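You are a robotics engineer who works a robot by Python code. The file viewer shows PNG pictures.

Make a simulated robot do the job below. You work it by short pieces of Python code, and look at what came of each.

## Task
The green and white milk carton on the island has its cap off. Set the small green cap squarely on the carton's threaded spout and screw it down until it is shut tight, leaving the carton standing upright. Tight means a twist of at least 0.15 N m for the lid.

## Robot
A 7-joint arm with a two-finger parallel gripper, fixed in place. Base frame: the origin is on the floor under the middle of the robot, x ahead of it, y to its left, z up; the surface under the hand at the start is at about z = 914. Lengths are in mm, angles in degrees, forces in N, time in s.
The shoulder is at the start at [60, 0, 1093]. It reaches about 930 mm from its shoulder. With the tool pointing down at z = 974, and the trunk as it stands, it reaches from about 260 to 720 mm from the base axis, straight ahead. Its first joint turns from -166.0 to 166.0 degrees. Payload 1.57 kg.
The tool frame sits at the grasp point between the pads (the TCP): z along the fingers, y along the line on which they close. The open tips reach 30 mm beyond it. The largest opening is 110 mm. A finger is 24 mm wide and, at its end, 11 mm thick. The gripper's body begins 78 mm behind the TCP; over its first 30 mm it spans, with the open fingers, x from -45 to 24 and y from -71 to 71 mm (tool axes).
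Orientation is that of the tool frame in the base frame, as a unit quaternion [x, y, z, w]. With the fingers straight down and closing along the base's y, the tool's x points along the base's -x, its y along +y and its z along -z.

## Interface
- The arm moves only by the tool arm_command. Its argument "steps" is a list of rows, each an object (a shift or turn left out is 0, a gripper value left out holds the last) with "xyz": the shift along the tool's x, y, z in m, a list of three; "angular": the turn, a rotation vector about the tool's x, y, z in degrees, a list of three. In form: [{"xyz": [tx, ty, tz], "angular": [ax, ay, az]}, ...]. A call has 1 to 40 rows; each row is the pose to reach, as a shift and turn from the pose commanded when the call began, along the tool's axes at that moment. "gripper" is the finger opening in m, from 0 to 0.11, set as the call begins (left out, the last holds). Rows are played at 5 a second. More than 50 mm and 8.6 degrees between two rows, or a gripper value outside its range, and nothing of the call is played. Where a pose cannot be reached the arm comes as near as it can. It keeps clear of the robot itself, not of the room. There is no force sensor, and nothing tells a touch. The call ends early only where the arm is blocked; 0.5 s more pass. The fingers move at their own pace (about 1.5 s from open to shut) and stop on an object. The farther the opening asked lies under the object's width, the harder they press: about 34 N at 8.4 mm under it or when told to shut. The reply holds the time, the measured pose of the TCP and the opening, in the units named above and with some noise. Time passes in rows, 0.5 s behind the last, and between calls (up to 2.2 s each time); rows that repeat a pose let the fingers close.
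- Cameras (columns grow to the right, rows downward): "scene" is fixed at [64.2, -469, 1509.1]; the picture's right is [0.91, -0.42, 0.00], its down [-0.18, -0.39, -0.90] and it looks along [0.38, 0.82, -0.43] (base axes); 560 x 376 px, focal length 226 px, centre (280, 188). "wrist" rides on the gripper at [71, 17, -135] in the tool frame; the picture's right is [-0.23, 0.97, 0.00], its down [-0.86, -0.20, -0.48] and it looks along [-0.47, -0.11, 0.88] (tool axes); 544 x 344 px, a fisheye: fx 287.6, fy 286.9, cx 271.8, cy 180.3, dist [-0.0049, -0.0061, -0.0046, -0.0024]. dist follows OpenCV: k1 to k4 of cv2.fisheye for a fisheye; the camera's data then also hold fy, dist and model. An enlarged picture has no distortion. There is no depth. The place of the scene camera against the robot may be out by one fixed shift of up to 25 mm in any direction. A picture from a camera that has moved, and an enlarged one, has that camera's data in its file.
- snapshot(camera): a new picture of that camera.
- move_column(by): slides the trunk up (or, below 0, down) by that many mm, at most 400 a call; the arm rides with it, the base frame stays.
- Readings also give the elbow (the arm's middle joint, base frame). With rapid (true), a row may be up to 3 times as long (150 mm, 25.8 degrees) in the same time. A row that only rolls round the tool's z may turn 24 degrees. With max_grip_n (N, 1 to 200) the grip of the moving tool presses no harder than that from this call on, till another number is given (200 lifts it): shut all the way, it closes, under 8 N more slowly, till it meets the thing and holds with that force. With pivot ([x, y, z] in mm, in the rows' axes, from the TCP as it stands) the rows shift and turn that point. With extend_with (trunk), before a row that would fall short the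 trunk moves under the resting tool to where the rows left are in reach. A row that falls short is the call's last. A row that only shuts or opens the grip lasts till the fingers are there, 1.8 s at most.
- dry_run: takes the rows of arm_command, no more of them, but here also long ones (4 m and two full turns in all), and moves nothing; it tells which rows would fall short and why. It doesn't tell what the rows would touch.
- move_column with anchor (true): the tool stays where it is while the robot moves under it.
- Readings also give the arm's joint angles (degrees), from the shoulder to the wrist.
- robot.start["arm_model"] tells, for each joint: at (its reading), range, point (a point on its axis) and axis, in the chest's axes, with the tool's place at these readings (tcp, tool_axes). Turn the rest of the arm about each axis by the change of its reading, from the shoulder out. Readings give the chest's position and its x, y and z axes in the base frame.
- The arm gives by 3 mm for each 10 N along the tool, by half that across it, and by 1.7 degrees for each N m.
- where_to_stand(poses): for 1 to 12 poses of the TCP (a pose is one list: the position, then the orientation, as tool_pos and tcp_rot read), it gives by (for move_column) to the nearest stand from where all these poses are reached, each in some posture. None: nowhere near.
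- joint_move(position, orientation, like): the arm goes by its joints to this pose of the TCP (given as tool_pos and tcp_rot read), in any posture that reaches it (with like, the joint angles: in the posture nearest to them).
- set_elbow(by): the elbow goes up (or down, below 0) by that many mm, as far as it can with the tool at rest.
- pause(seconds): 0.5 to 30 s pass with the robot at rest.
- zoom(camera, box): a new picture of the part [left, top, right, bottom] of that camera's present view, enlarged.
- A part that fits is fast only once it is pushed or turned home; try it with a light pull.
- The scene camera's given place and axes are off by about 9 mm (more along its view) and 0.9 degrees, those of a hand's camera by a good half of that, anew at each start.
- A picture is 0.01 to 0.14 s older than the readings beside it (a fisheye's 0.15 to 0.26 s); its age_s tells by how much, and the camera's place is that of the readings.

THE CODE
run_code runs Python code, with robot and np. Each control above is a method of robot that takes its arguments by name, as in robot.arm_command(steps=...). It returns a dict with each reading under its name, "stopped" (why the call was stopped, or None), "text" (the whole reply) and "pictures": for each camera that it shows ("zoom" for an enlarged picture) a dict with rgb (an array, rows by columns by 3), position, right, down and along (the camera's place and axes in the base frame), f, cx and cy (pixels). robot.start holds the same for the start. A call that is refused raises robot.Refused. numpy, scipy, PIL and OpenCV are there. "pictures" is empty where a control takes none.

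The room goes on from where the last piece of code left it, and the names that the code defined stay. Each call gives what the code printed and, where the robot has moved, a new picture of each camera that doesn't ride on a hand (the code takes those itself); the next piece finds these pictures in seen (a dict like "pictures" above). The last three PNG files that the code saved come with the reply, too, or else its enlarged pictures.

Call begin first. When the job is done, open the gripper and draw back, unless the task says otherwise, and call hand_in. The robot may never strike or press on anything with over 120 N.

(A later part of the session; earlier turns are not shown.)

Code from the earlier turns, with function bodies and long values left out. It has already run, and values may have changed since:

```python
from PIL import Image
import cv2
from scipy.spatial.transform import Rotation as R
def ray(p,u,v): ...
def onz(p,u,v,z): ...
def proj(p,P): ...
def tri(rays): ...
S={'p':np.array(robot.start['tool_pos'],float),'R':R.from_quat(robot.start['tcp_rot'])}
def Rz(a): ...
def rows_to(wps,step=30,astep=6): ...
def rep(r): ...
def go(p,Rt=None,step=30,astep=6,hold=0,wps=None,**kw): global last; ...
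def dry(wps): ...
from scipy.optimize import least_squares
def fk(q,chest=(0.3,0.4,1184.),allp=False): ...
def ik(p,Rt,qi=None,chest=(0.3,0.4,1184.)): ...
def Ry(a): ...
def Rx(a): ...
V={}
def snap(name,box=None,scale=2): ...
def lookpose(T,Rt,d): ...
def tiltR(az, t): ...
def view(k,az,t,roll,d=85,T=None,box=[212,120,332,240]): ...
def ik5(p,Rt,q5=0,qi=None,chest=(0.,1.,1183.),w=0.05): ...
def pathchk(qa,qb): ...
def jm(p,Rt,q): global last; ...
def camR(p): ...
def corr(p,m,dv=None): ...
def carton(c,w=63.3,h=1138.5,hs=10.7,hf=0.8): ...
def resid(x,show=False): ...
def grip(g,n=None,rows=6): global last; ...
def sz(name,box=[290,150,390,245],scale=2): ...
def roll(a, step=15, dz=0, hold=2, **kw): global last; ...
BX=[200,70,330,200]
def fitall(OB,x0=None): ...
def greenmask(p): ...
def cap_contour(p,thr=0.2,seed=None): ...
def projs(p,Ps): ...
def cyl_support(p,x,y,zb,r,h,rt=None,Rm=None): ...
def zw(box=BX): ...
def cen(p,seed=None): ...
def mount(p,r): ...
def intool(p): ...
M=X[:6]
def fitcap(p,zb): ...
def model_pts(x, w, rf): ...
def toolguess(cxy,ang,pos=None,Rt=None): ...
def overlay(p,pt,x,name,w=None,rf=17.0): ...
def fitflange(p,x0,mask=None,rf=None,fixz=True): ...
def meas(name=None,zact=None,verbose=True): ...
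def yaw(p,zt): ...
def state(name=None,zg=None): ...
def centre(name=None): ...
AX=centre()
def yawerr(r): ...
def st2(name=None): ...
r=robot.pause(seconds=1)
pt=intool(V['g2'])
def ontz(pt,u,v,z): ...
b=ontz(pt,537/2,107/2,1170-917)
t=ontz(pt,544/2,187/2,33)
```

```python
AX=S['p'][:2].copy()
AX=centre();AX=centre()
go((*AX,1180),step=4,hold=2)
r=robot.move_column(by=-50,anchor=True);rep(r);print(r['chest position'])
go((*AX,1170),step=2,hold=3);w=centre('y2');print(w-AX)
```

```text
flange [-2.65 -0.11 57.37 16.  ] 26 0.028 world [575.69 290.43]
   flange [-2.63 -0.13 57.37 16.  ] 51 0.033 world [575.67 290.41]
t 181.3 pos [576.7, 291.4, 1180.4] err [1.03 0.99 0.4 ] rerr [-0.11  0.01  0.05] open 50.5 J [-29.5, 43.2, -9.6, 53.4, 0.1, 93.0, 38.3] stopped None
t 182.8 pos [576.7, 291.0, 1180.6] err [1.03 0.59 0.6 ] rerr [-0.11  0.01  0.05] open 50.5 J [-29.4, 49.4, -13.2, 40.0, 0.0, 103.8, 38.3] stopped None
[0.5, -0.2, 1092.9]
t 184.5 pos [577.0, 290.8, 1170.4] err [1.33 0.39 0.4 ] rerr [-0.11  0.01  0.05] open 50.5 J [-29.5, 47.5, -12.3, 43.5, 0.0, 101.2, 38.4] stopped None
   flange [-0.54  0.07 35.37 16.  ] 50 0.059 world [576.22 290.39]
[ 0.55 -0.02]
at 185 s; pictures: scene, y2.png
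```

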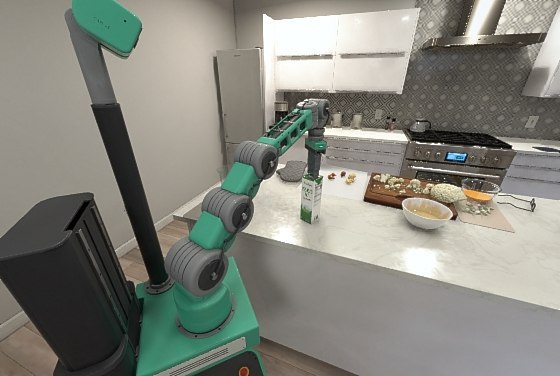

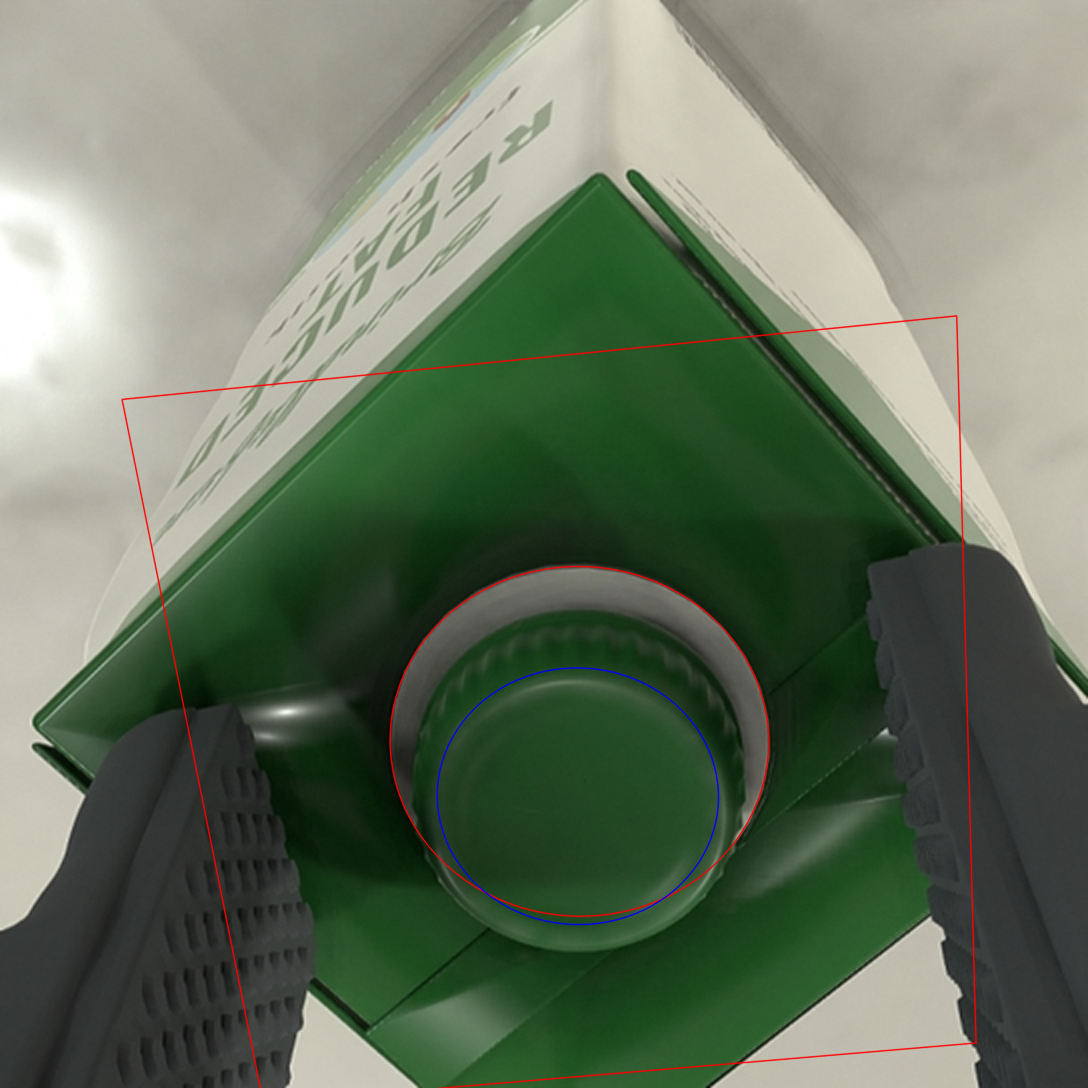

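```python
r=robot.move_column(by=-18,anchor=True);rep(r);print(r['chest position'])
w=centre();AX=w
go((*AX,1170),step=2,hold=2);print(centre()-AX)
def full(): return robot.snapshot(camera='wrist')['pictures']['wrist']
roll(-4,step=2);roll(4,step=1,hold=3)
REF=[full()];RE=[yawerr(last)]
for i in range(4):
    roll(4,step=1,hold=3);REF.append(full());RE.append(yawerr(last))
roll(-20,step=4);roll(4,step=1,hold=3)
REFb=full()
print(centre()-AX)
Image.fromarray(REFb['rgb']).resize((1088,688)).save('refb.png')
```

```text
t 185.5 pos [576.9, 291.0, 1170.9] err [1.23 0.59 0.9 ] rerr [-0.01 -0.11  0.05] open 50.5 J [-29.5, 51.5, -14.0, 36.0, 0.0, 106.4, 38.4] stopped None
[0.6, -0.6, 1075.6]
   flange [-0.32 -0.41 35.37 16.  ] 51 0.058 world [575.92 289.96]
t 186.1 pos [576.8, 290.4, 1170.4] err [0.88 0.44 0.4 ] rerr [0.   0.   0.05] open 50.5 J [-29.4, 51.2, -13.9, 36.5, 0.0, 106.1, 38.4] stopped None
   flange [-0.73  0.53 35.37 16.  ] 51 0.053 world [576.73 290.37]
[0.81 0.41]
t 187.0 pos [576.8, 290.8, 1170.4] err [0.88 0.84 0.4 ] rerr [-0.   -0.11 -0.04] open 50.5 J [-29.5, 51.2, -13.8, 36.3, 0.0, 106.2, 34.5] stopped None
t 188.5 pos [577.1, 290.1, 1169.7] err [ 1.18  0.14 -0.3 ] rerr [-0.11  0.01  0.05] open 50.5 J [-29.4, 51.6, -13.8, 35.7, -0.1, 106.6, 38.3] stopped None
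t 190.0 pos [575.6, 291.3, 1169.6] err [-0.32  1.34 -0.4 ] rerr [-0.11  0.01 -0.1 ] open 50.5 J [-29.4, 51.9, -13.8, 35.2, -0.2, 106.8, 42.7] stopped None
t 191.5 pos [574.6, 290.1, 1171.4] err [-1.32  0.14  1.4 ] rerr [-0.11  0.02  0.2 ] open 50.5 J [-29.4, 51.8, -13.7, 35.1, -0.2, 106.9, 46.5] stopped None
t 193.0 pos [575.3, 291.8, 1171.1] err [-0.62  1.84  1.1 ] rerr [-0.23  0.04  0.15] open 50.5 J [-29.5, 52.0, -13.7, 34.8, -0.2, 107.0, 50.5] stopped None
t 194.5 pos [574.8, 291.4, 1170.9] err [-1.12  1.44  0.9 ] rerr [-0.09  0.14  0.18] open 50.5 J [-29.5, 51.5, -13.5, 35.4, -0.3, 106.7, 54.6] stopped None
t 196.0 pos [575.4, 291.5, 1171.2] err [-0.52  1.54  1.2 ] rerr [-0.23  0.01  0.19] open 50.5 J [-29.4, 51.5, -13.1, 34.9, -0.5, 106.9, 34.8] stopped None
t 197.5 pos [574.6, 290.6, 1171.0] err [-1.32  0.64  1.  ] rerr [-0.23  0.02  0.05] open 50.5 J [-29.4, 51.2, -13.0, 35.4, -0.5, 106.6, 38.8] stopped None
   flange [-0.61  0.75 35.37 16.  ] 50 0.059 world [576.64 290.6 ]
[0.72 0.65]
at 198 s; pictures: scene, refb.png
```

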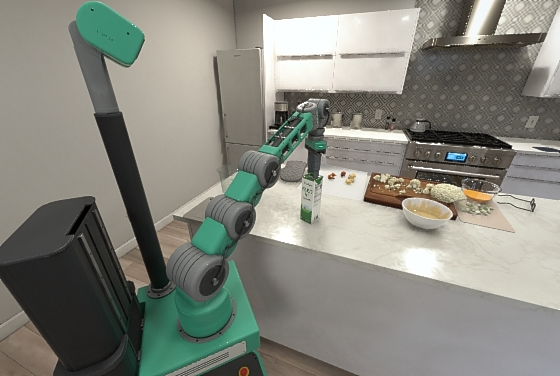

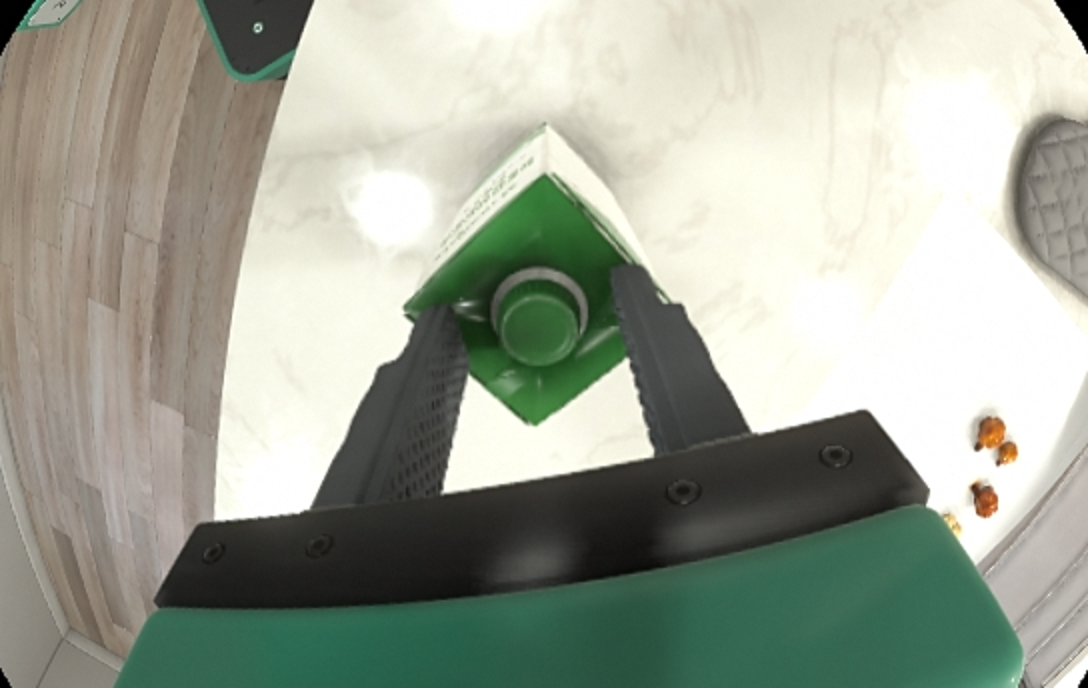

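```python
fm=np.zeros((344,544),np.uint8);fm[8:250,12:532]=255
cv2.fillPoly(fm,[(np.array([(545,90),(360,250),(280,490),(140,500),(140,690),(1088,690),(1088,560),(950,560),(880,390),(770,400),(700,240)])/2).astype(np.int32)],0)
def rays(p,uv):
    K=np.array([[p['f'],0,p['cx']],[0,p['fy'],p['cy']],[0,0,1.]])
    xy=cv2.fisheye.undistortPoints(uv.reshape(-1,1,2).astype(float),K,np.array(p['dist'],float))[:,0]
    d=np.c_[xy,np.ones(len(xy))];return d/np.linalg.norm(d,axis=1)[:,None]
def posediff(pa,pb):
    def prep(p):
        g=cv2.cvtColor(p['rgb'],cv2.COLOR_RGB2GRAY).astype(np.float32);g=cv2.GaussianBlur(g,(0,0),.8);b=cv2.GaussianBlur(g,(0,0),6)
        return np.clip(128+400*(g-b)/(b+10),0,255).astype(np.uint8)
    a,b=prep(pa),prep(pb);m=fm.copy();m[cv2.dilate((pa['rgb'].min(2)>250).astype(np.uint8),np.ones((9,9),np.uint8))>0]=0
    m[cv2.dilate((pa['rgb'].max(2)<12).astype(np.uint8),np.ones((21,21),np.uint8))>0]=0
    f0=cv2.goodFeaturesToTrack(a,300,0.01,7,mask=m,blockSize=7)
    f1,ok,_=cv2.calcOpticalFlowPyrLK(a,b,f0,None,winSize=(17,17),maxLevel=1)
    ok=ok[:,0]>0;f0,f1=f0[ok,0],f1[ok,0]
    pc=corr(pa,M);Rc_=camR(pc);o=np.array(pc['position'])
    d0=rays(pa,f0)@Rc_.T;d1=rays(pb,f1)
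    keep=d0[:,2]<-.15;d0,d1=d0[keep],d1[keep]
    P=o+d0*((915-o[2])/d0[:,2])[:,None];fl=(P[:,0]+P[:,1]<572)
    P[fl]=(o+d0*((60-o[2])/d0[:,2])[:,None])[fl]
    def f(x):
        Q=(P-o-x[3:])@(R.from_rotvec(np.radians(x[:3])).as_matrix()@Rc_);Q/=np.linalg.norm(Q,axis=1)[:,None]
        return np.r_[((Q-d1)*287/.15).ravel(),x[3:]/3]
    ss=least_squares(f,np.zeros(6),loss='cauchy');return ss.x,len(P),fl.sum(),np.median(abs(ss.fun))*.15
print(posediff(REF[0],REFb));print(posediff(REFb,full()))
go((576.5,290.5,1170),step=1,hold=1);AX=np.array([576.5,290.5])
grip(0.0,10,6);grip(0.0,34,4)
print(posediff(REF[0],full()));st2('g0')
go((*AX,1164),step=1.5,hold=3);print(posediff(REF[0],full()));st2('g1')
r=robot.pause(seconds=1);rep(r)
```

```text
(array([-0.17,  0.04,  0.02, -0.03,  0.76, -0.46]), 58, np.int64(30), np.float64(0.038177649647552256))
(array([ 0.  , -0.01, -0.  , -0.13, -0.06,  0.02]), 54, np.int64(35), np.float64(0.01252405606271001))
t 198.0 pos [575.2, 292.0, 1170.8] err [-1.3  1.5  0.8] rerr [-0.23  0.02  0.05] open 50.5 J [-29.5, 51.7, -13.1, 34.6, -0.5, 107.0, 38.9] stopped None
t 201.4 pos [576.1, 292.3, 1172.0] err [-0.4  1.8  2. ] rerr [ 0.11 -0.01  0.05] open 26.5 J [-29.4, 51.6, -13.1, 34.7, -0.1, 106.8, 38.4] stopped None
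t 202.3 pos [576.1, 292.3, 1172.0] err [-0.4  1.8  2. ] rerr [ 0.23 -0.02  0.17] open 26.0 J [-29.4, 51.4, -13.0, 34.9, 0.2, 106.7, 38.0] stopped None
(array([ 0.13, -0.05,  0.06,  0.25,  0.41,  0.15]), 58, np.int64(30), np.float64(0.037129026363614315))
      flange row 277.49 rel angle 60.2 carton yaw -69.2
t 203.8 pos [574.2, 291.4, 1172.4] err [-2.3  0.9  8.4] rerr [ 0.21 -0.25  0.17] open 26.0 J [-29.4, 50.0, -12.7, 36.9, 0.1, 105.4, 38.2] stopped None
(array([ 0.28, -0.42,  0.06, -1.72, -0.68, -0.01]), 58, np.int64(30), np.float64(0.04778004647455547))
      flange row 277.53 rel angle 60.2 carton yaw -69.2
t 204.8 pos [574.2, 291.4, 1172.4] err [-2.3  0.9  8.4] rerr [ 0.21 -0.25  0.17] open 26.0 J [-29.4, 50.0, -12.7, 36.9, 0.1, 105.4, 38.2] stopped None
at 205 s; pictures: scene, g0.png, g1.png
```

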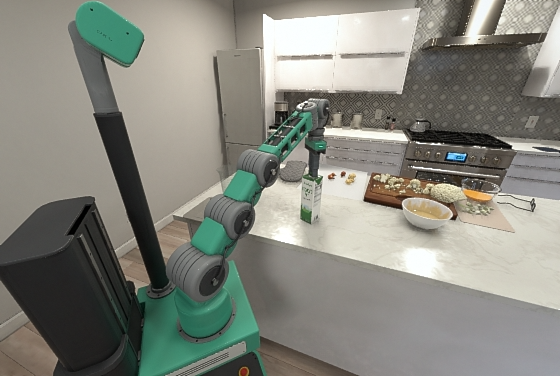

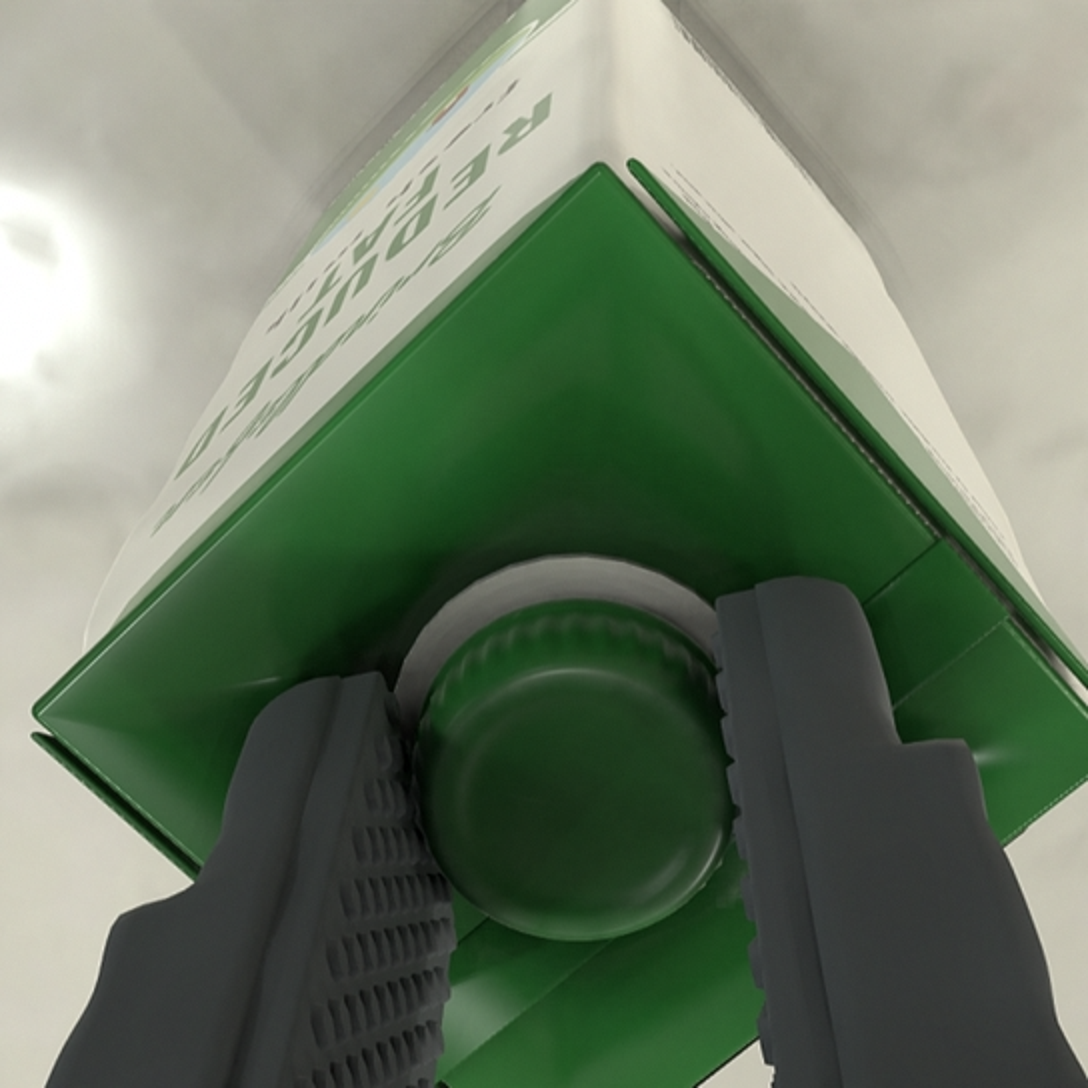

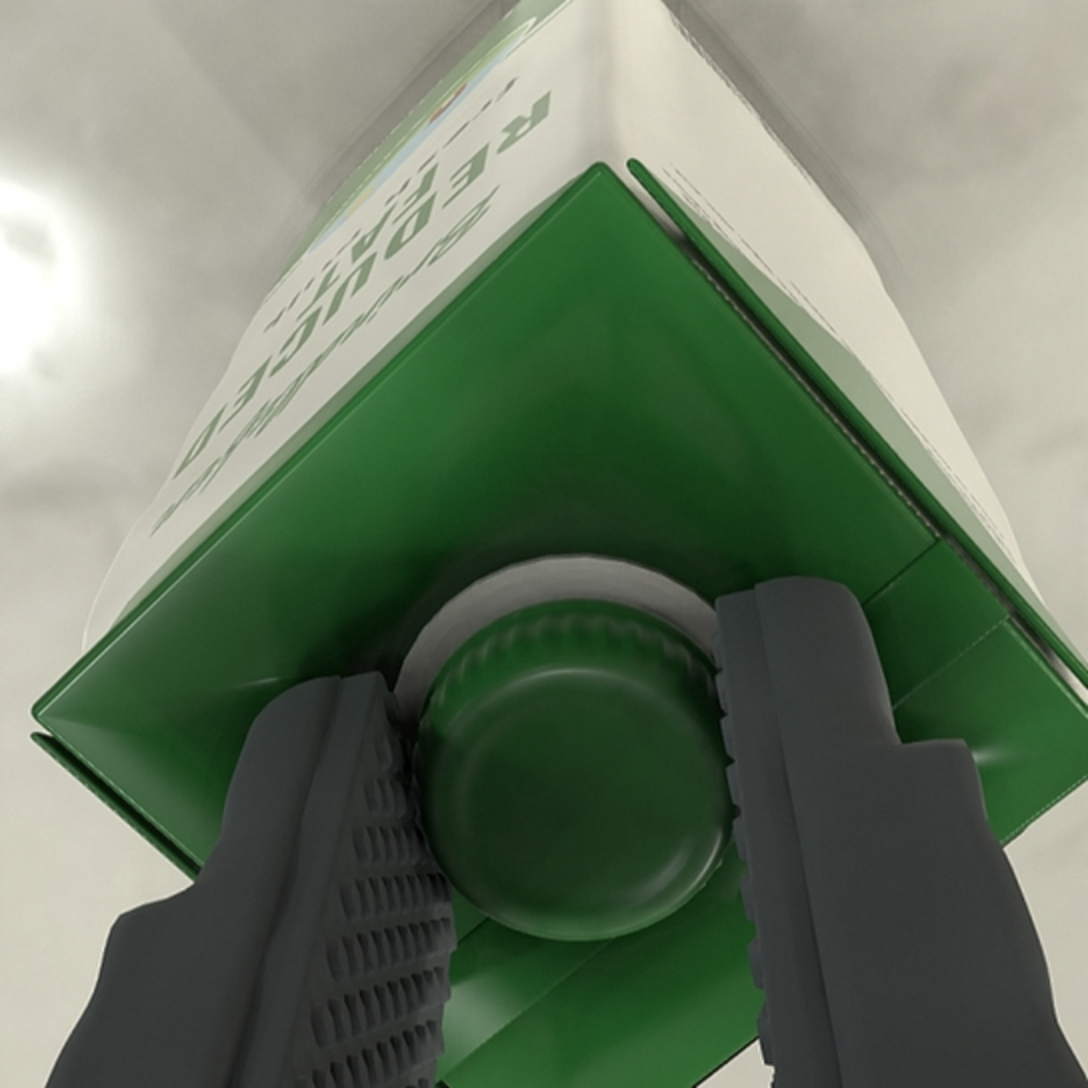

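```python
for i in range(1,3):
    roll(4,step=1,hold=3);d=posediff(REF[i],full());print('      lag %.2f deg = %.2f Nm'%(d[0][2],d[0][2]/1.7),d);st2('g1')
sz('z8',[285,160,345,230])
```

```text
t 206.3 pos [575.4, 288.8, 1170.1] err [-1.1 -1.7  6.1] rerr [ 0.1  -0.13  0.26] open 26.0 J [-29.4, 50.6, -12.8, 36.0, 0.5, 106.0, 41.6] stopped None
      lag 0.36 deg = 0.21 Nm (array([ 0.34, -0.1 ,  0.36, -1.11, -3.27,  0.41]), 55, np.int64(34), np.float64(0.06717641801392679))
      flange row 277.46 rel angle 59.5 carton yaw -72.5
t 207.8 pos [574.2, 290.7, 1171.1] err [-2.3  0.2  7.1] rerr [ 0.31 -0.28  0.2 ] open 26.0 J [-29.4, 49.6, -12.5, 37.3, 0.6, 105.2, 45.7] stopped None
      lag 0.08 deg = 0.05 Nm (array([ 0.49, -0.38,  0.08, -2.41, -2.24, -0.03]), 67, np.int64(40), np.float64(0.0574460491561139))
      flange row 277.06 rel angle 59.0 carton yaw -76.0
at 208 s; pictures: scene, g1.png, z8.png
```

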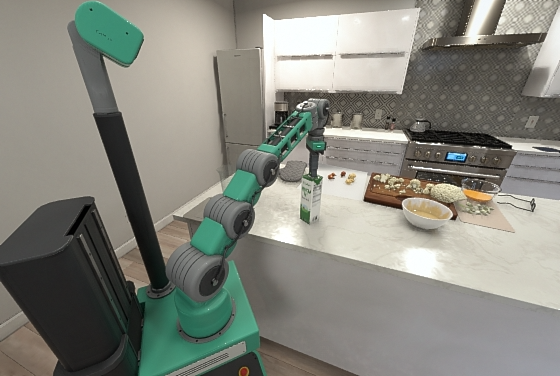

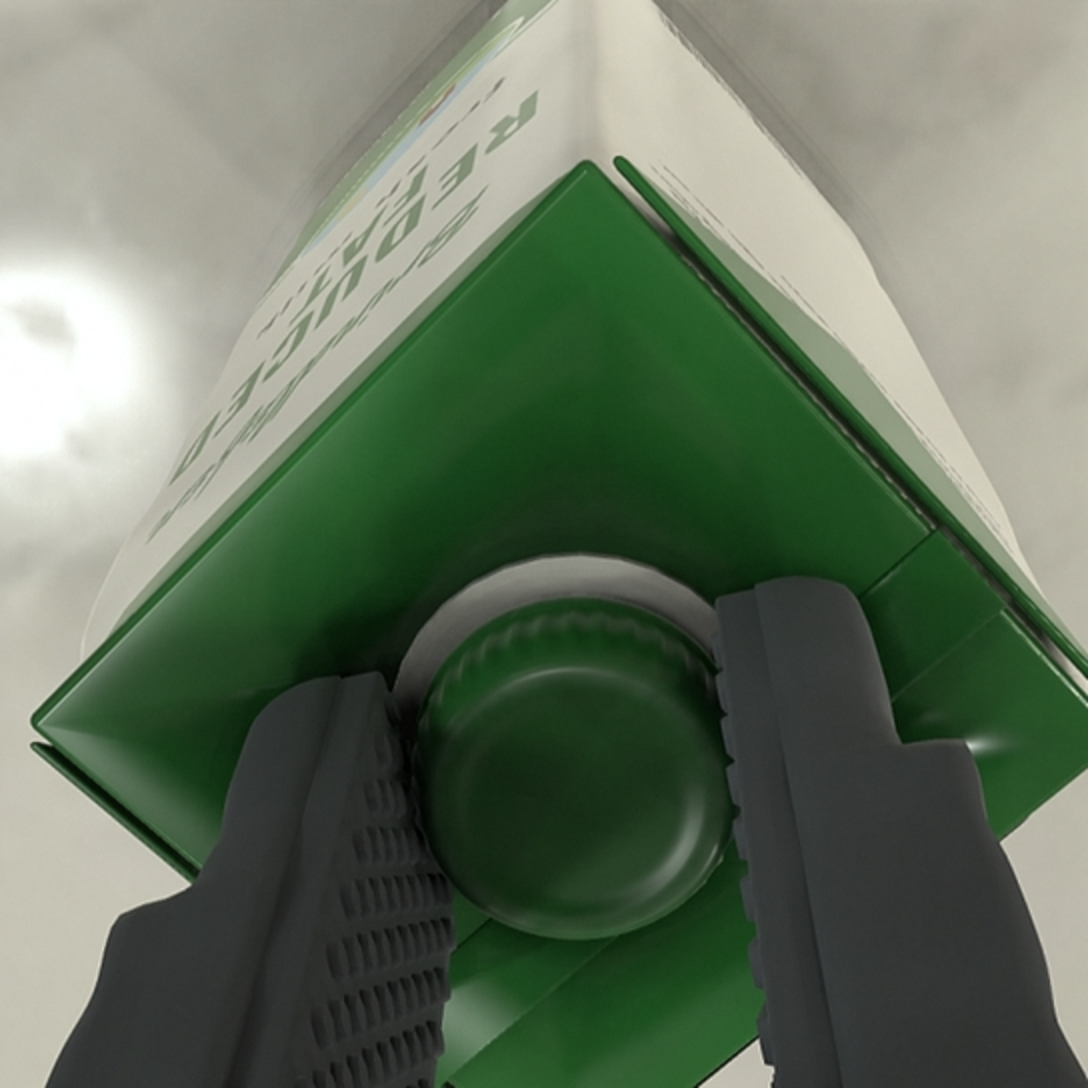

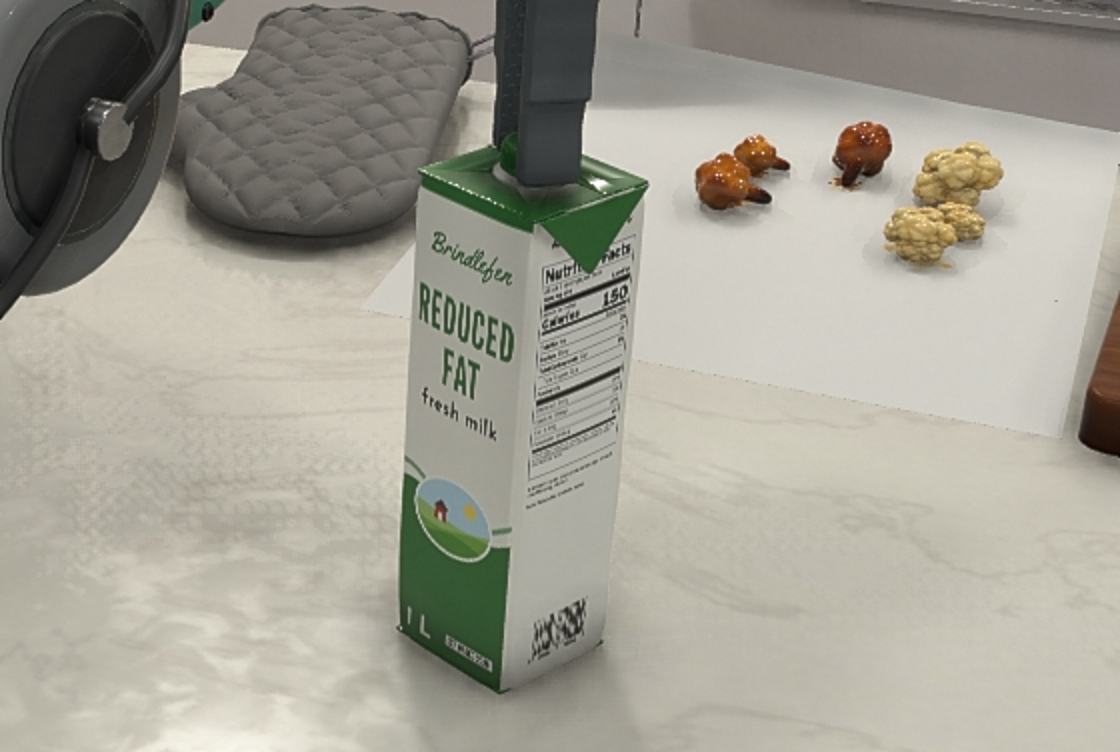

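```python
def unwrap(p,c=(0.,0.),zs=np.arange(20,34,.1),r=13.4,an=np.arange(-60,85,.25)):
    pt=intool(p);A_,Z_=np.meshgrid(np.radians(an),zs)
    P=np.c_[c[0]+r*np.cos(A_).ravel(),c[1]+r*np.sin(A_).ravel(),Z_.ravel()]
    uv=projs(pt,P).astype(np.float32).reshape(*A_.shape,2)
    return cv2.remap(p['rgb'],uv[...,0],uv[...,1],cv2.INTER_CUBIC)
def ribphase(p,c=(0,0)):
    u=unwrap(p,c).astype(float).sum(2);an=np.arange(-60,85,.25);sg=u[50:85].mean(0);sg=sg-cv2.GaussianBlur(sg[None],(0,0),16)[0]
    w=np.exp(-((an-13)/30)**2);ns=np.arange(24,61)
    F=np.array([(sg*w*np.exp(-1j*np.radians(an-13)*n)).sum() for n in ns]);return ns,F
ims=[np.clip(unwrap(V[k]).astype(float)*2.5,0,255).astype(np.uint8) for k in('g0','g1')]
Image.fromarray(np.vstack(ims)).resize((1160,560)).save('unw.png')
for k in('g0','g1'):
    ns,F=ribphase(V[k]);j=abs(F).argmax();print(ns[j],abs(F[j]),-np.degrees(np.angle(F[j]))/ns[j])
```

```text
38 1426.5410380508442 -3.4536584017651437
38 1492.6375553820099 -4.564602388857133
at 208 s; pictures: unw.png
```

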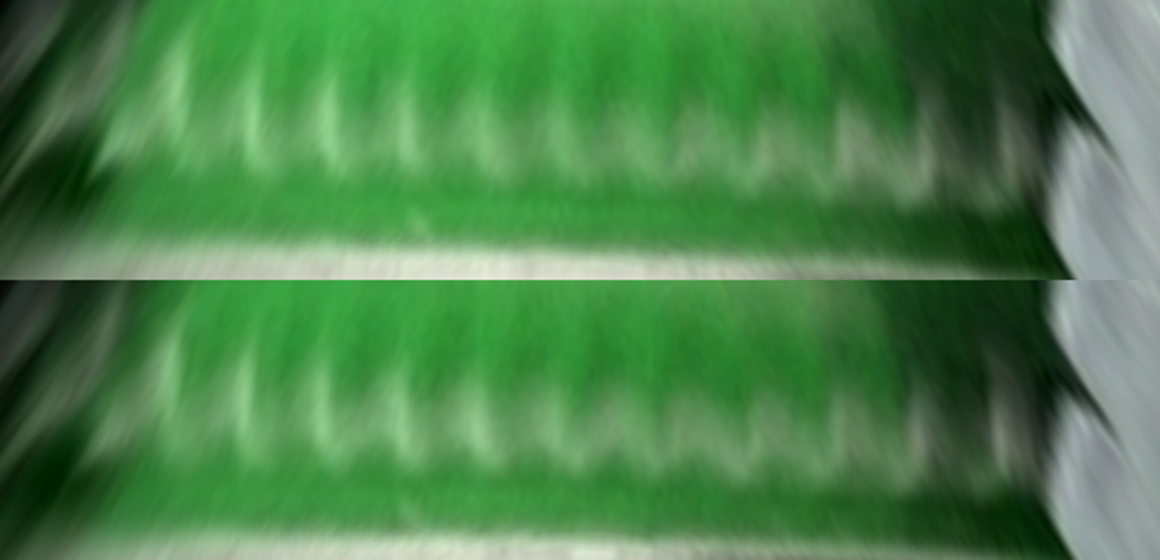

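```python
def ribs(p,n=38):
    ns,F=ribphase(p);j=list(ns).index(n);return -np.degrees(np.angle(F[j]))/n
go((*AX,1161),step=1,hold=2,max_grip_n=200);e0,a0,_=st2('g0');print('ribs',ribs(V['g0']))
L3=[]
for i in range(12):
    r=roll(1.5,step=0.75,hold=0);L3.append(np.r_[yawerr(r),r['tool_pos'][2]-S['p'][2]])
    if i%3==2:
        e,a,_=st2('g1');print('      ribs %.2f'%ribs(V['g1']))
        if abs(e-e0)>5 or np.hypot(*L3[-1][:2])>1.0:print('stop');break
L3=np.array(L3);print(L3.mean(0),L3.std(0))
sz('z8',[285,160,345,230])
```

```text
t 208.9 pos [574.0, 290.7, 1171.0] err [-2.5  0.2 10. ] rerr [ 0.18 -0.37  0.32] open 26.0 J [-29.5, 49.7, -12.5, 37.3, 0.0, 105.2, 46.1] stopped None
      flange row 277.07 rel angle 59.1 carton yaw -76.1
ribs -4.390958363807399
t 209.6 pos [574.1, 290.7, 1171.0] err [-2.4  0.2 10. ] rerr [ 0.09 -0.13  0.55] open 26.0 J [-29.5, 50.2, -12.6, 36.6, 0.3, 105.7, 47.2] stopped None
t 210.4 pos [574.2, 290.7, 1171.0] err [-2.3  0.2 10. ] rerr [ 0.32 -0.17  0.42] open 26.0 J [-29.4, 50.1, -12.5, 36.6, 0.5, 105.6, 48.6] stopped None
t 211.0 pos [573.9, 290.7, 1171.0] err [-2.6  0.2 10. ] rerr [ 0.16 -0.38  0.77] open 26.0 J [-29.4, 49.5, -12.4, 37.4, -0.3, 105.1, 50.5] stopped None
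      flange row 276.86 rel angle 55.8 carton yaw -77.3
      ribs 4.58
t 211.8 pos [573.9, 290.7, 1171.0] err [-2.6  0.2 10. ] rerr [ 0.04 -0.36  0.4 ] open 26.0 J [-29.4, 49.7, -12.4, 37.1, -0.5, 105.3, 52.6] stopped None
t 212.5 pos [573.9, 290.7, 1170.9] err [-2.6  0.2  9.9] rerr [ 0.18 -0.27  0.49] open 26.0 J [-29.4, 49.7, -12.4, 37.1, -0.2, 105.4, 53.7] stopped None
t 213.1 pos [574.1, 290.6, 1170.9] err [-2.4  0.1  9.9] rerr [ 0.2  -0.16  0.59] open 26.0 J [-29.4, 49.9, -12.4, 36.7, 0.4, 105.6, 54.4] stopped None
      flange row 277.37 rel angle 51.0 carton yaw -77.0
      ribs 4.62
t 213.7 pos [573.9, 290.7, 1170.9] err [-2.6  0.2  9.9] rerr [ 0.25 -0.42  0.9 ] open 26.0 J [-29.5, 49.6, -12.3, 37.2, -0.2, 105.3, 56.3] stopped None
t 214.5 pos [574.0, 290.8, 1170.9] err [-2.5  0.3  9.9] rerr [ 0.25 -0.42  0.51] open 26.0 J [-29.5, 49.6, -12.3, 37.2, 0.1, 105.2, 57.9] stopped None
t 215.4 pos [574.0, 290.9, 1170.9] err [-2.5  0.4  9.9] rerr [ 0.05 -0.25  0.48] open 26.0 J [-29.4, 49.8, -12.3, 36.9, -0.2, 105.5, 59.7] stopped None
      flange row 277.37 rel angle 46.9 carton yaw -77.4
      ribs 4.10
t 216.0 pos [573.9, 290.9, 1170.9] err [-2.6  0.4  9.9] rerr [ 0.16 -0.28  0.79] open 26.0 J [-29.5, 49.4, -12.2, 37.4, -0.1, 105.1, 60.7] stopped None
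t 216.6 pos [574.2, 291.1, 1170.8] err [-2.3  0.6  9.8] rerr [ 0.15 -0.29  0.4 ] open 26.0 J [-29.5, 49.8, -12.3, 36.7, -0.2, 105.5, 62.7] stopped None
t 217.3 pos [574.6, 290.7, 1170.8] err [-1.9  0.2  9.8] rerr [ 0.11 -0.03  0.56] open 26.0 J [-29.4, 50.5, -12.5, 35.8, 0.2, 106.1, 63.7] stopped None
      flange row 277.49 rel angle 45.0 carton yaw -80.0
      ribs 4.31
[ 0.16 -0.26  0.57  9.92] [0.08 0.12 0.16 0.07]
at 217 s; pictures: scene, g0.png, g1.png, z8.png
```

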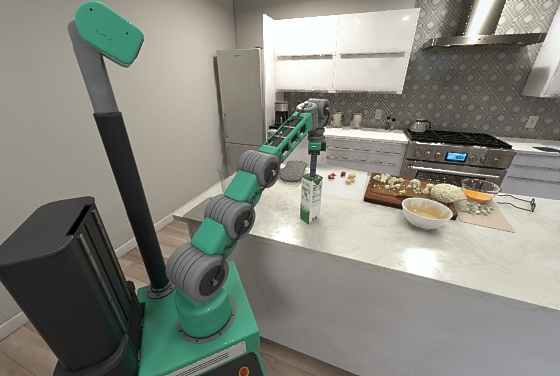

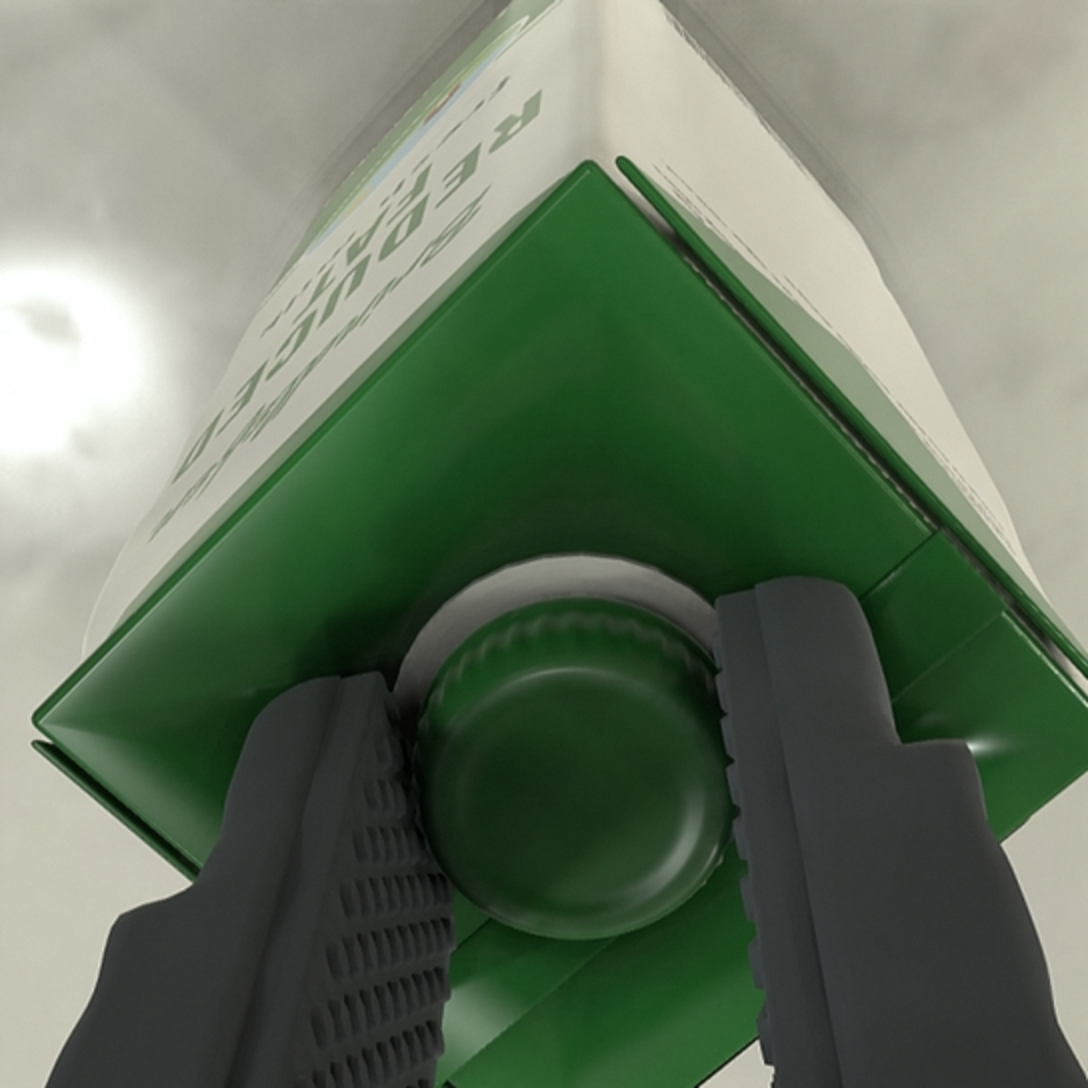

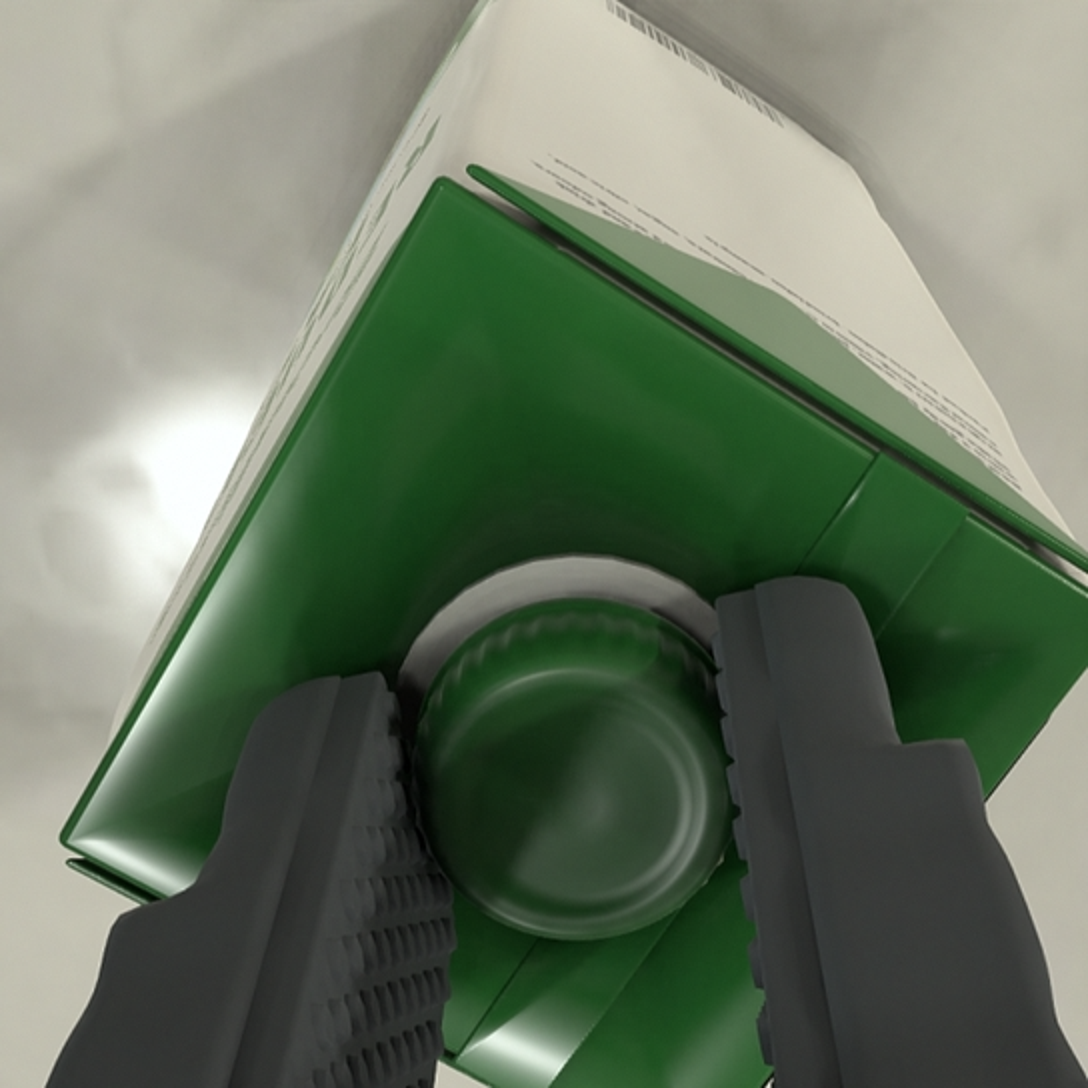

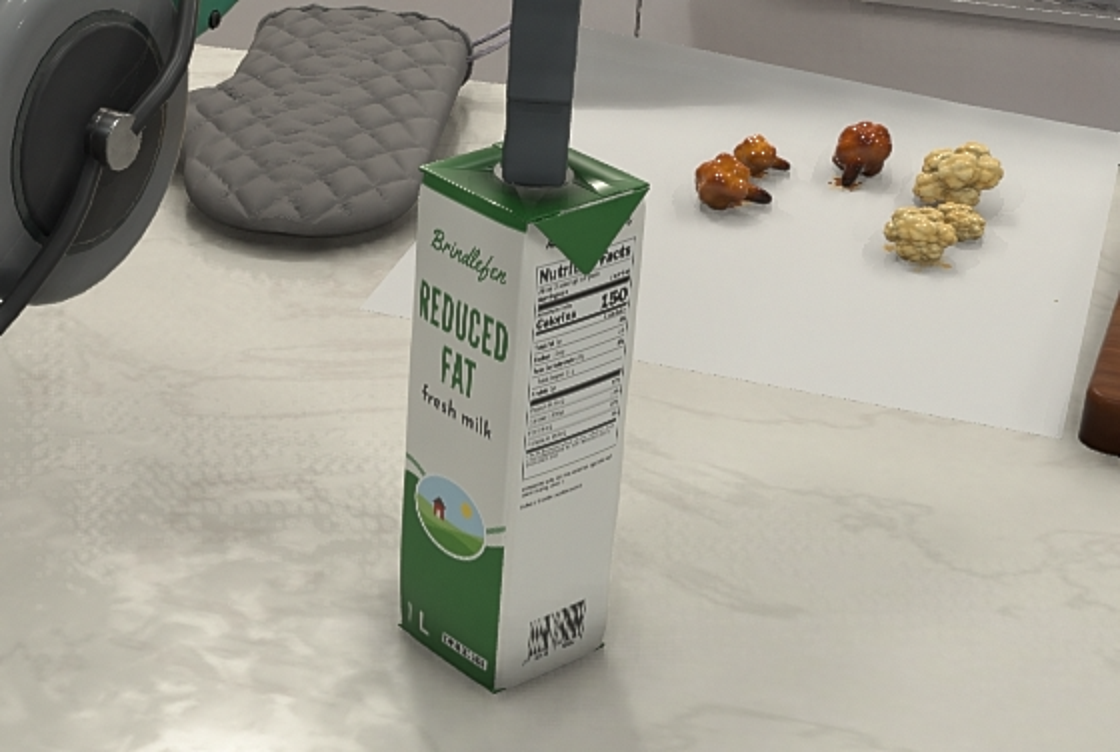

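```python
L4=[]
for i in range(9):
    r=roll(1.5,step=0.75,hold=0);L4.append(np.r_[yawerr(r),r['tool_pos'][2]-S['p'][2]])
    if i%3==2:
        e,a,_=st2('g1');print('      ribs %.2f'%ribs(V['g1']))
        if abs(e-e0)>5 or np.hypot(*L4[-1][:2])>1.0:print('stop');break
L4=np.array(L4);print(L4.mean(0),L4.std(0))
r=robot.pause(seconds=1);rep(r)
sz('z8',[285,160,345,230])
```

```text
t 217.9 pos [574.2, 289.5, 1171.1] err [-2.3 -1.  10.1] rerr [ 0.22 -0.43  0.86] open 26.0 J [-29.4, 48.9, -12.0, 38.0, 0.0, 104.7, 65.1] stopped None
t 218.6 pos [574.5, 289.0, 1171.0] err [-2.  -1.5 10. ] rerr [ 0.07 -0.15  0.3 ] open 26.0 J [-29.4, 49.5, -12.2, 37.2, 0.1, 105.3, 67.0] stopped None
t 219.2 pos [574.0, 289.1, 1171.0] err [-2.5 -1.4 10. ] rerr [ 0.14 -0.29  0.71] open 26.0 J [-29.4, 49.3, -12.1, 37.4, -0.1, 105.2, 68.3] stopped None
      flange row 277.82 rel angle 44.0 carton yaw -83.5
      ribs 4.26
t 219.9 pos [573.8, 289.3, 1171.0] err [-2.7 -1.2 10. ] rerr [ 0.03 -0.25  0.61] open 26.0 J [-29.4, 49.4, -12.1, 37.3, -0.3, 105.3, 70.2] stopped None
t 220.4 pos [572.1, 289.8, 1171.0] err [-4.4 -0.7 10. ] rerr [ 0.07 -0.15  0.81] open 26.0 J [-29.4, 49.4, -12.1, 37.3, -0.1, 105.3, 71.3] stopped None
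t 221.0 pos [572.1, 289.8, 1171.0] err [-4.4 -0.7 10. ] rerr [-0.04 -0.11  0.57] open 26.0 J [-29.5, 49.5, -12.1, 37.0, -0.2, 105.5, 73.0] stopped None
      flange row 277.97 rel angle 42.0 carton yaw -86.0
      ribs 4.14
t 221.7 pos [572.1, 290.0, 1171.0] err [-4.4 -0.5 10. ] rerr [ 0.12 -0.3   0.94] open 26.0 J [-29.5, 49.3, -12.0, 37.3, 0.4, 105.2, 73.8] stopped None
t 222.4 pos [571.9, 290.3, 1171.0] err [-4.6 -0.2 10. ] rerr [ 0.21 -0.09  0.48] open 26.0 J [-29.5, 49.4, -12.0, 37.2, 0.0, 105.3, 75.9] stopped None
t 222.9 pos [572.1, 290.2, 1171.0] err [-4.4 -0.3 10. ] rerr [ 0.27 -0.25  0.96] open 26.0 J [-29.5, 49.1, -11.9, 37.5, 0.2, 105.1, 76.8] stopped None
      flange row 277.96 rel angle 41.5 carton yaw -0.0
      ribs 4.03
[ 0.12 -0.22  0.69 10.01] [0.09 0.11 0.21 0.03]
t 223.9 pos [573.0, 290.2, 1170.9] err [-3.5 -0.3  9.9] rerr [ 0.1  -0.05  0.45] open 26.0 J [-29.5, 49.8, -12.1, 36.6, 0.1, 105.7, 77.5] stopped None
at 224 s; pictures: scene, g1.png, z8.png
```

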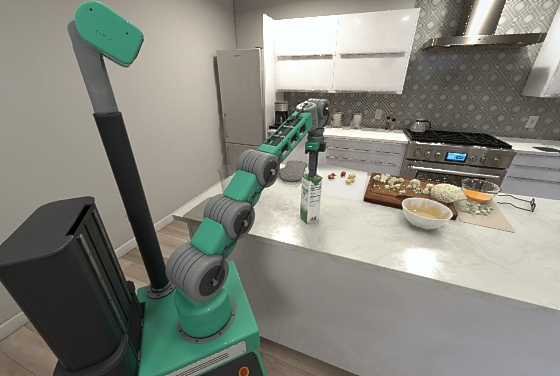

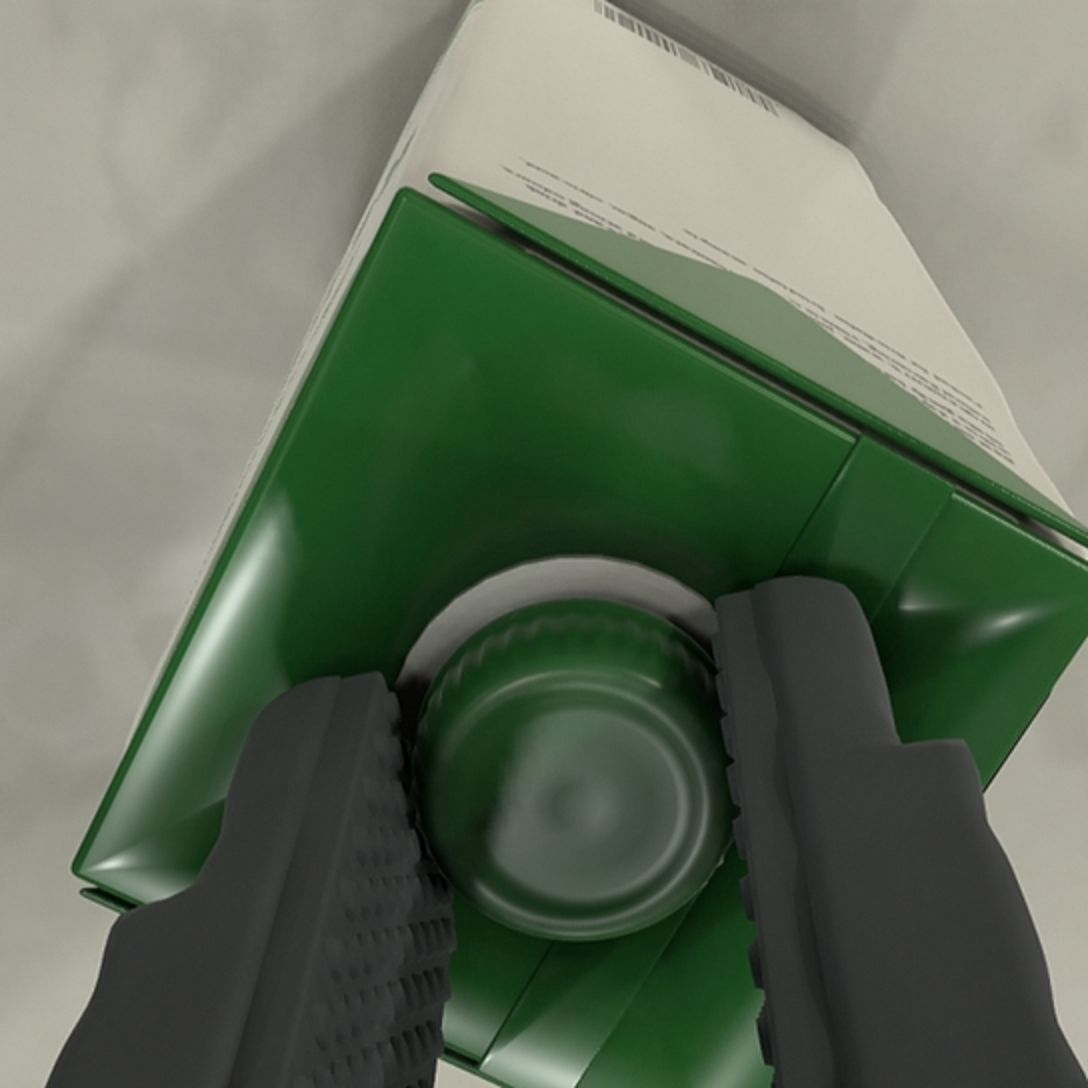

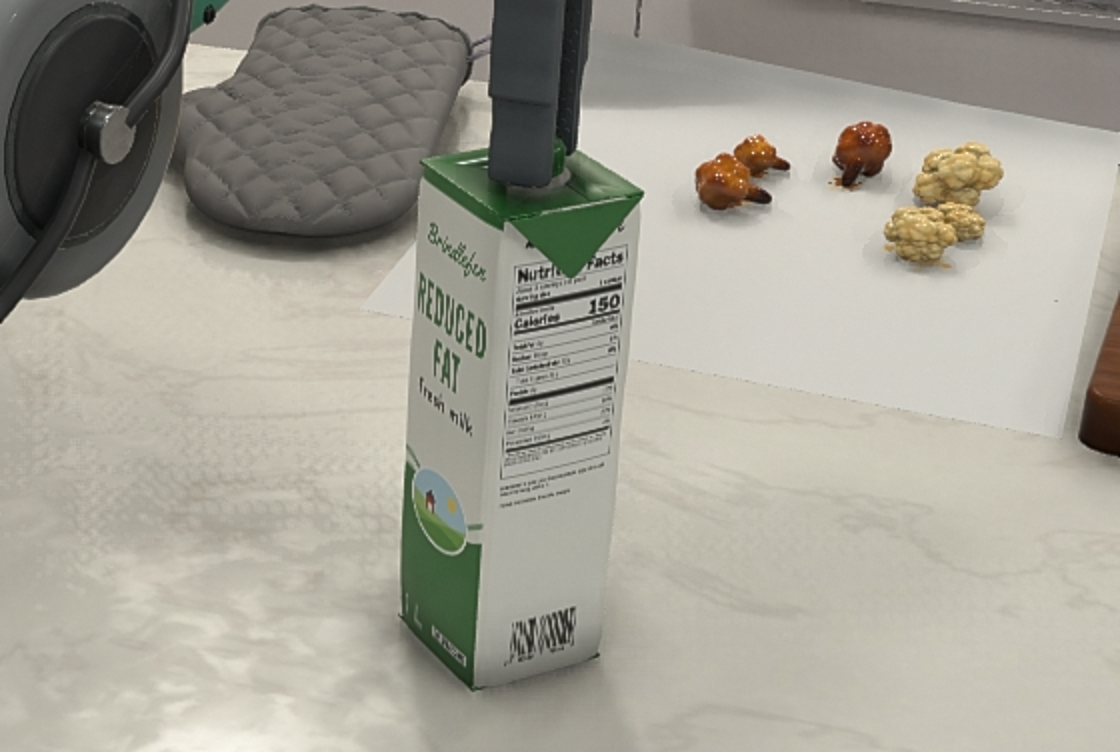

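```python
go((*AX,1171),step=1.5,hold=2);st2()
r=robot.move_column(by=12,anchor=True);rep(r);print(r['chest position'])
go((*AX,1178),step=1.5,hold=3);st2('g1');print('ribs',ribs(V['g1']))
sz('z8',[285,160,345,230])
B=[]
for i in range(10):
    r=roll(1.5,step=0.75,hold=0);B.append(np.r_[yawerr(r),r['tool_pos'][2]-S['p'][2]])
B=np.array(B);print(B.mean(0),B.std(0))
r=robot.pause(seconds=1);rep(r)
print('torque',(L3[:,2].mean()-B[:,2].mean())/1.7,(L4[:,2].mean()-B[:,2].mean())/1.7)
```

```text
t 225.7 pos [575.2, 290.8, 1172.0] err [-1.3  0.3  1. ] rerr [-0.22  0.35 -0.17] open 26.0 J [-29.5, 51.6, -12.5, 33.8, 0.2, 107.5, 77.8] stopped None
      flange row 277.48 rel angle 42.1 carton yaw -0.6
t 226.4 pos [575.4, 290.8, 1172.0] err [-1.1  0.3  1. ] rerr [-0.22  0.35 -0.17] open 26.0 J [-29.5, 49.1, -11.5, 38.4, 0.1, 104.4, 77.9] stopped None
[-0.1, -0.5, 1085.8]
t 229.0 pos [576.2, 291.7, 1179.2] err [-0.3  1.2  1.2] rerr [-0.1   0.05 -0.17] open 26.0 J [-29.4, 50.4, -12.2, 35.8, 0.0, 106.0, 78.0] stopped None
      flange row 277.26 rel angle 42.3 carton yaw -0.8
ribs 4.440411490163207
t 229.7 pos [576.2, 291.8, 1179.7] err [-0.3  1.3  1.7] rerr [-0.06  0.15  0.1 ] open 26.0 J [-29.4, 50.9, -12.3, 35.0, -0.2, 106.5, 79.5] stopped None
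t 230.4 pos [577.2, 290.5, 1178.6] err [0.7 0.  0.6] rerr [-0.16  0.2  -0.09] open 26.0 J [-29.4, 51.5, -12.4, 34.3, -0.2, 106.9, 81.3] stopped None
t 231.3 pos [575.6, 291.5, 1179.3] err [-0.9  1.   1.3] rerr [-0.    0.26 -0.08] open 26.0 J [-29.4, 50.9, -12.3, 35.0, 0.3, 106.5, 82.1] stopped None
t 231.9 pos [577.2, 290.7, 1177.9] err [ 0.7  0.2 -0.1] rerr [0.   0.26 0.14] open 26.0 J [-29.4, 51.4, -12.3, 34.4, 0.2, 106.8, 83.4] stopped None
t 232.7 pos [576.7, 290.9, 1177.9] err [ 0.2  0.4 -0.1] rerr [ 0.21  0.15 -0.05] open 26.0 J [-29.4, 50.3, -12.0, 35.8, 1.2, 105.9, 84.3] stopped None
t 233.5 pos [578.0, 290.6, 1177.9] err [ 1.5  0.1 -0.1] rerr [-0.06 -0.1   0.11] open 26.0 J [-29.4, 50.3, -12.0, 35.7, 0.2, 105.9, 86.6] stopped None
t 234.5 pos [576.3, 290.8, 1178.9] err [-0.2  0.3  0.9] rerr [-0.04  0.16  0.08] open 26.0 J [-29.4, 51.2, -12.2, 34.4, 0.0, 106.7, 88.4] stopped None
t 235.0 pos [576.0, 291.2, 1178.9] err [-0.5  0.7  0.9] rerr [-0.14  0.21  0.34] open 26.0 J [-29.4, 51.5, -12.3, 34.0, -0.1, 107.0, 89.7] stopped None
t 235.6 pos [576.4, 291.0, 1179.1] err [-0.1  0.5  1.1] rerr [ 0.37  0.18 -0.16] open 26.0 J [-29.4, 51.0, -12.1, 34.7, 1.1, 106.4, 90.5] stopped None
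t 236.4 pos [576.1, 291.1, 1178.8] err [-0.4  0.6  0.8] rerr [ 0.12  0.19 -0.1 ] open 26.0 J [-29.4, 50.9, -12.1, 34.8, 0.8, 106.5, 92.2] stopped None
[0.03 0.17 0.03 0.7 ] [0.16 0.1  0.15 0.59]
t 237.4 pos [576.0, 291.1, 1178.7] err [-0.5  0.6  0.7] rerr [-0.04  0.16 -0.  ] open 26.0 J [-29.4, 50.9, -12.1, 34.8, 0.8, 106.5, 92.1] stopped None
torque 0.31907354632396456 0.39074709589930945
at 237 s; pictures: scene, g1.png, z8.png
```

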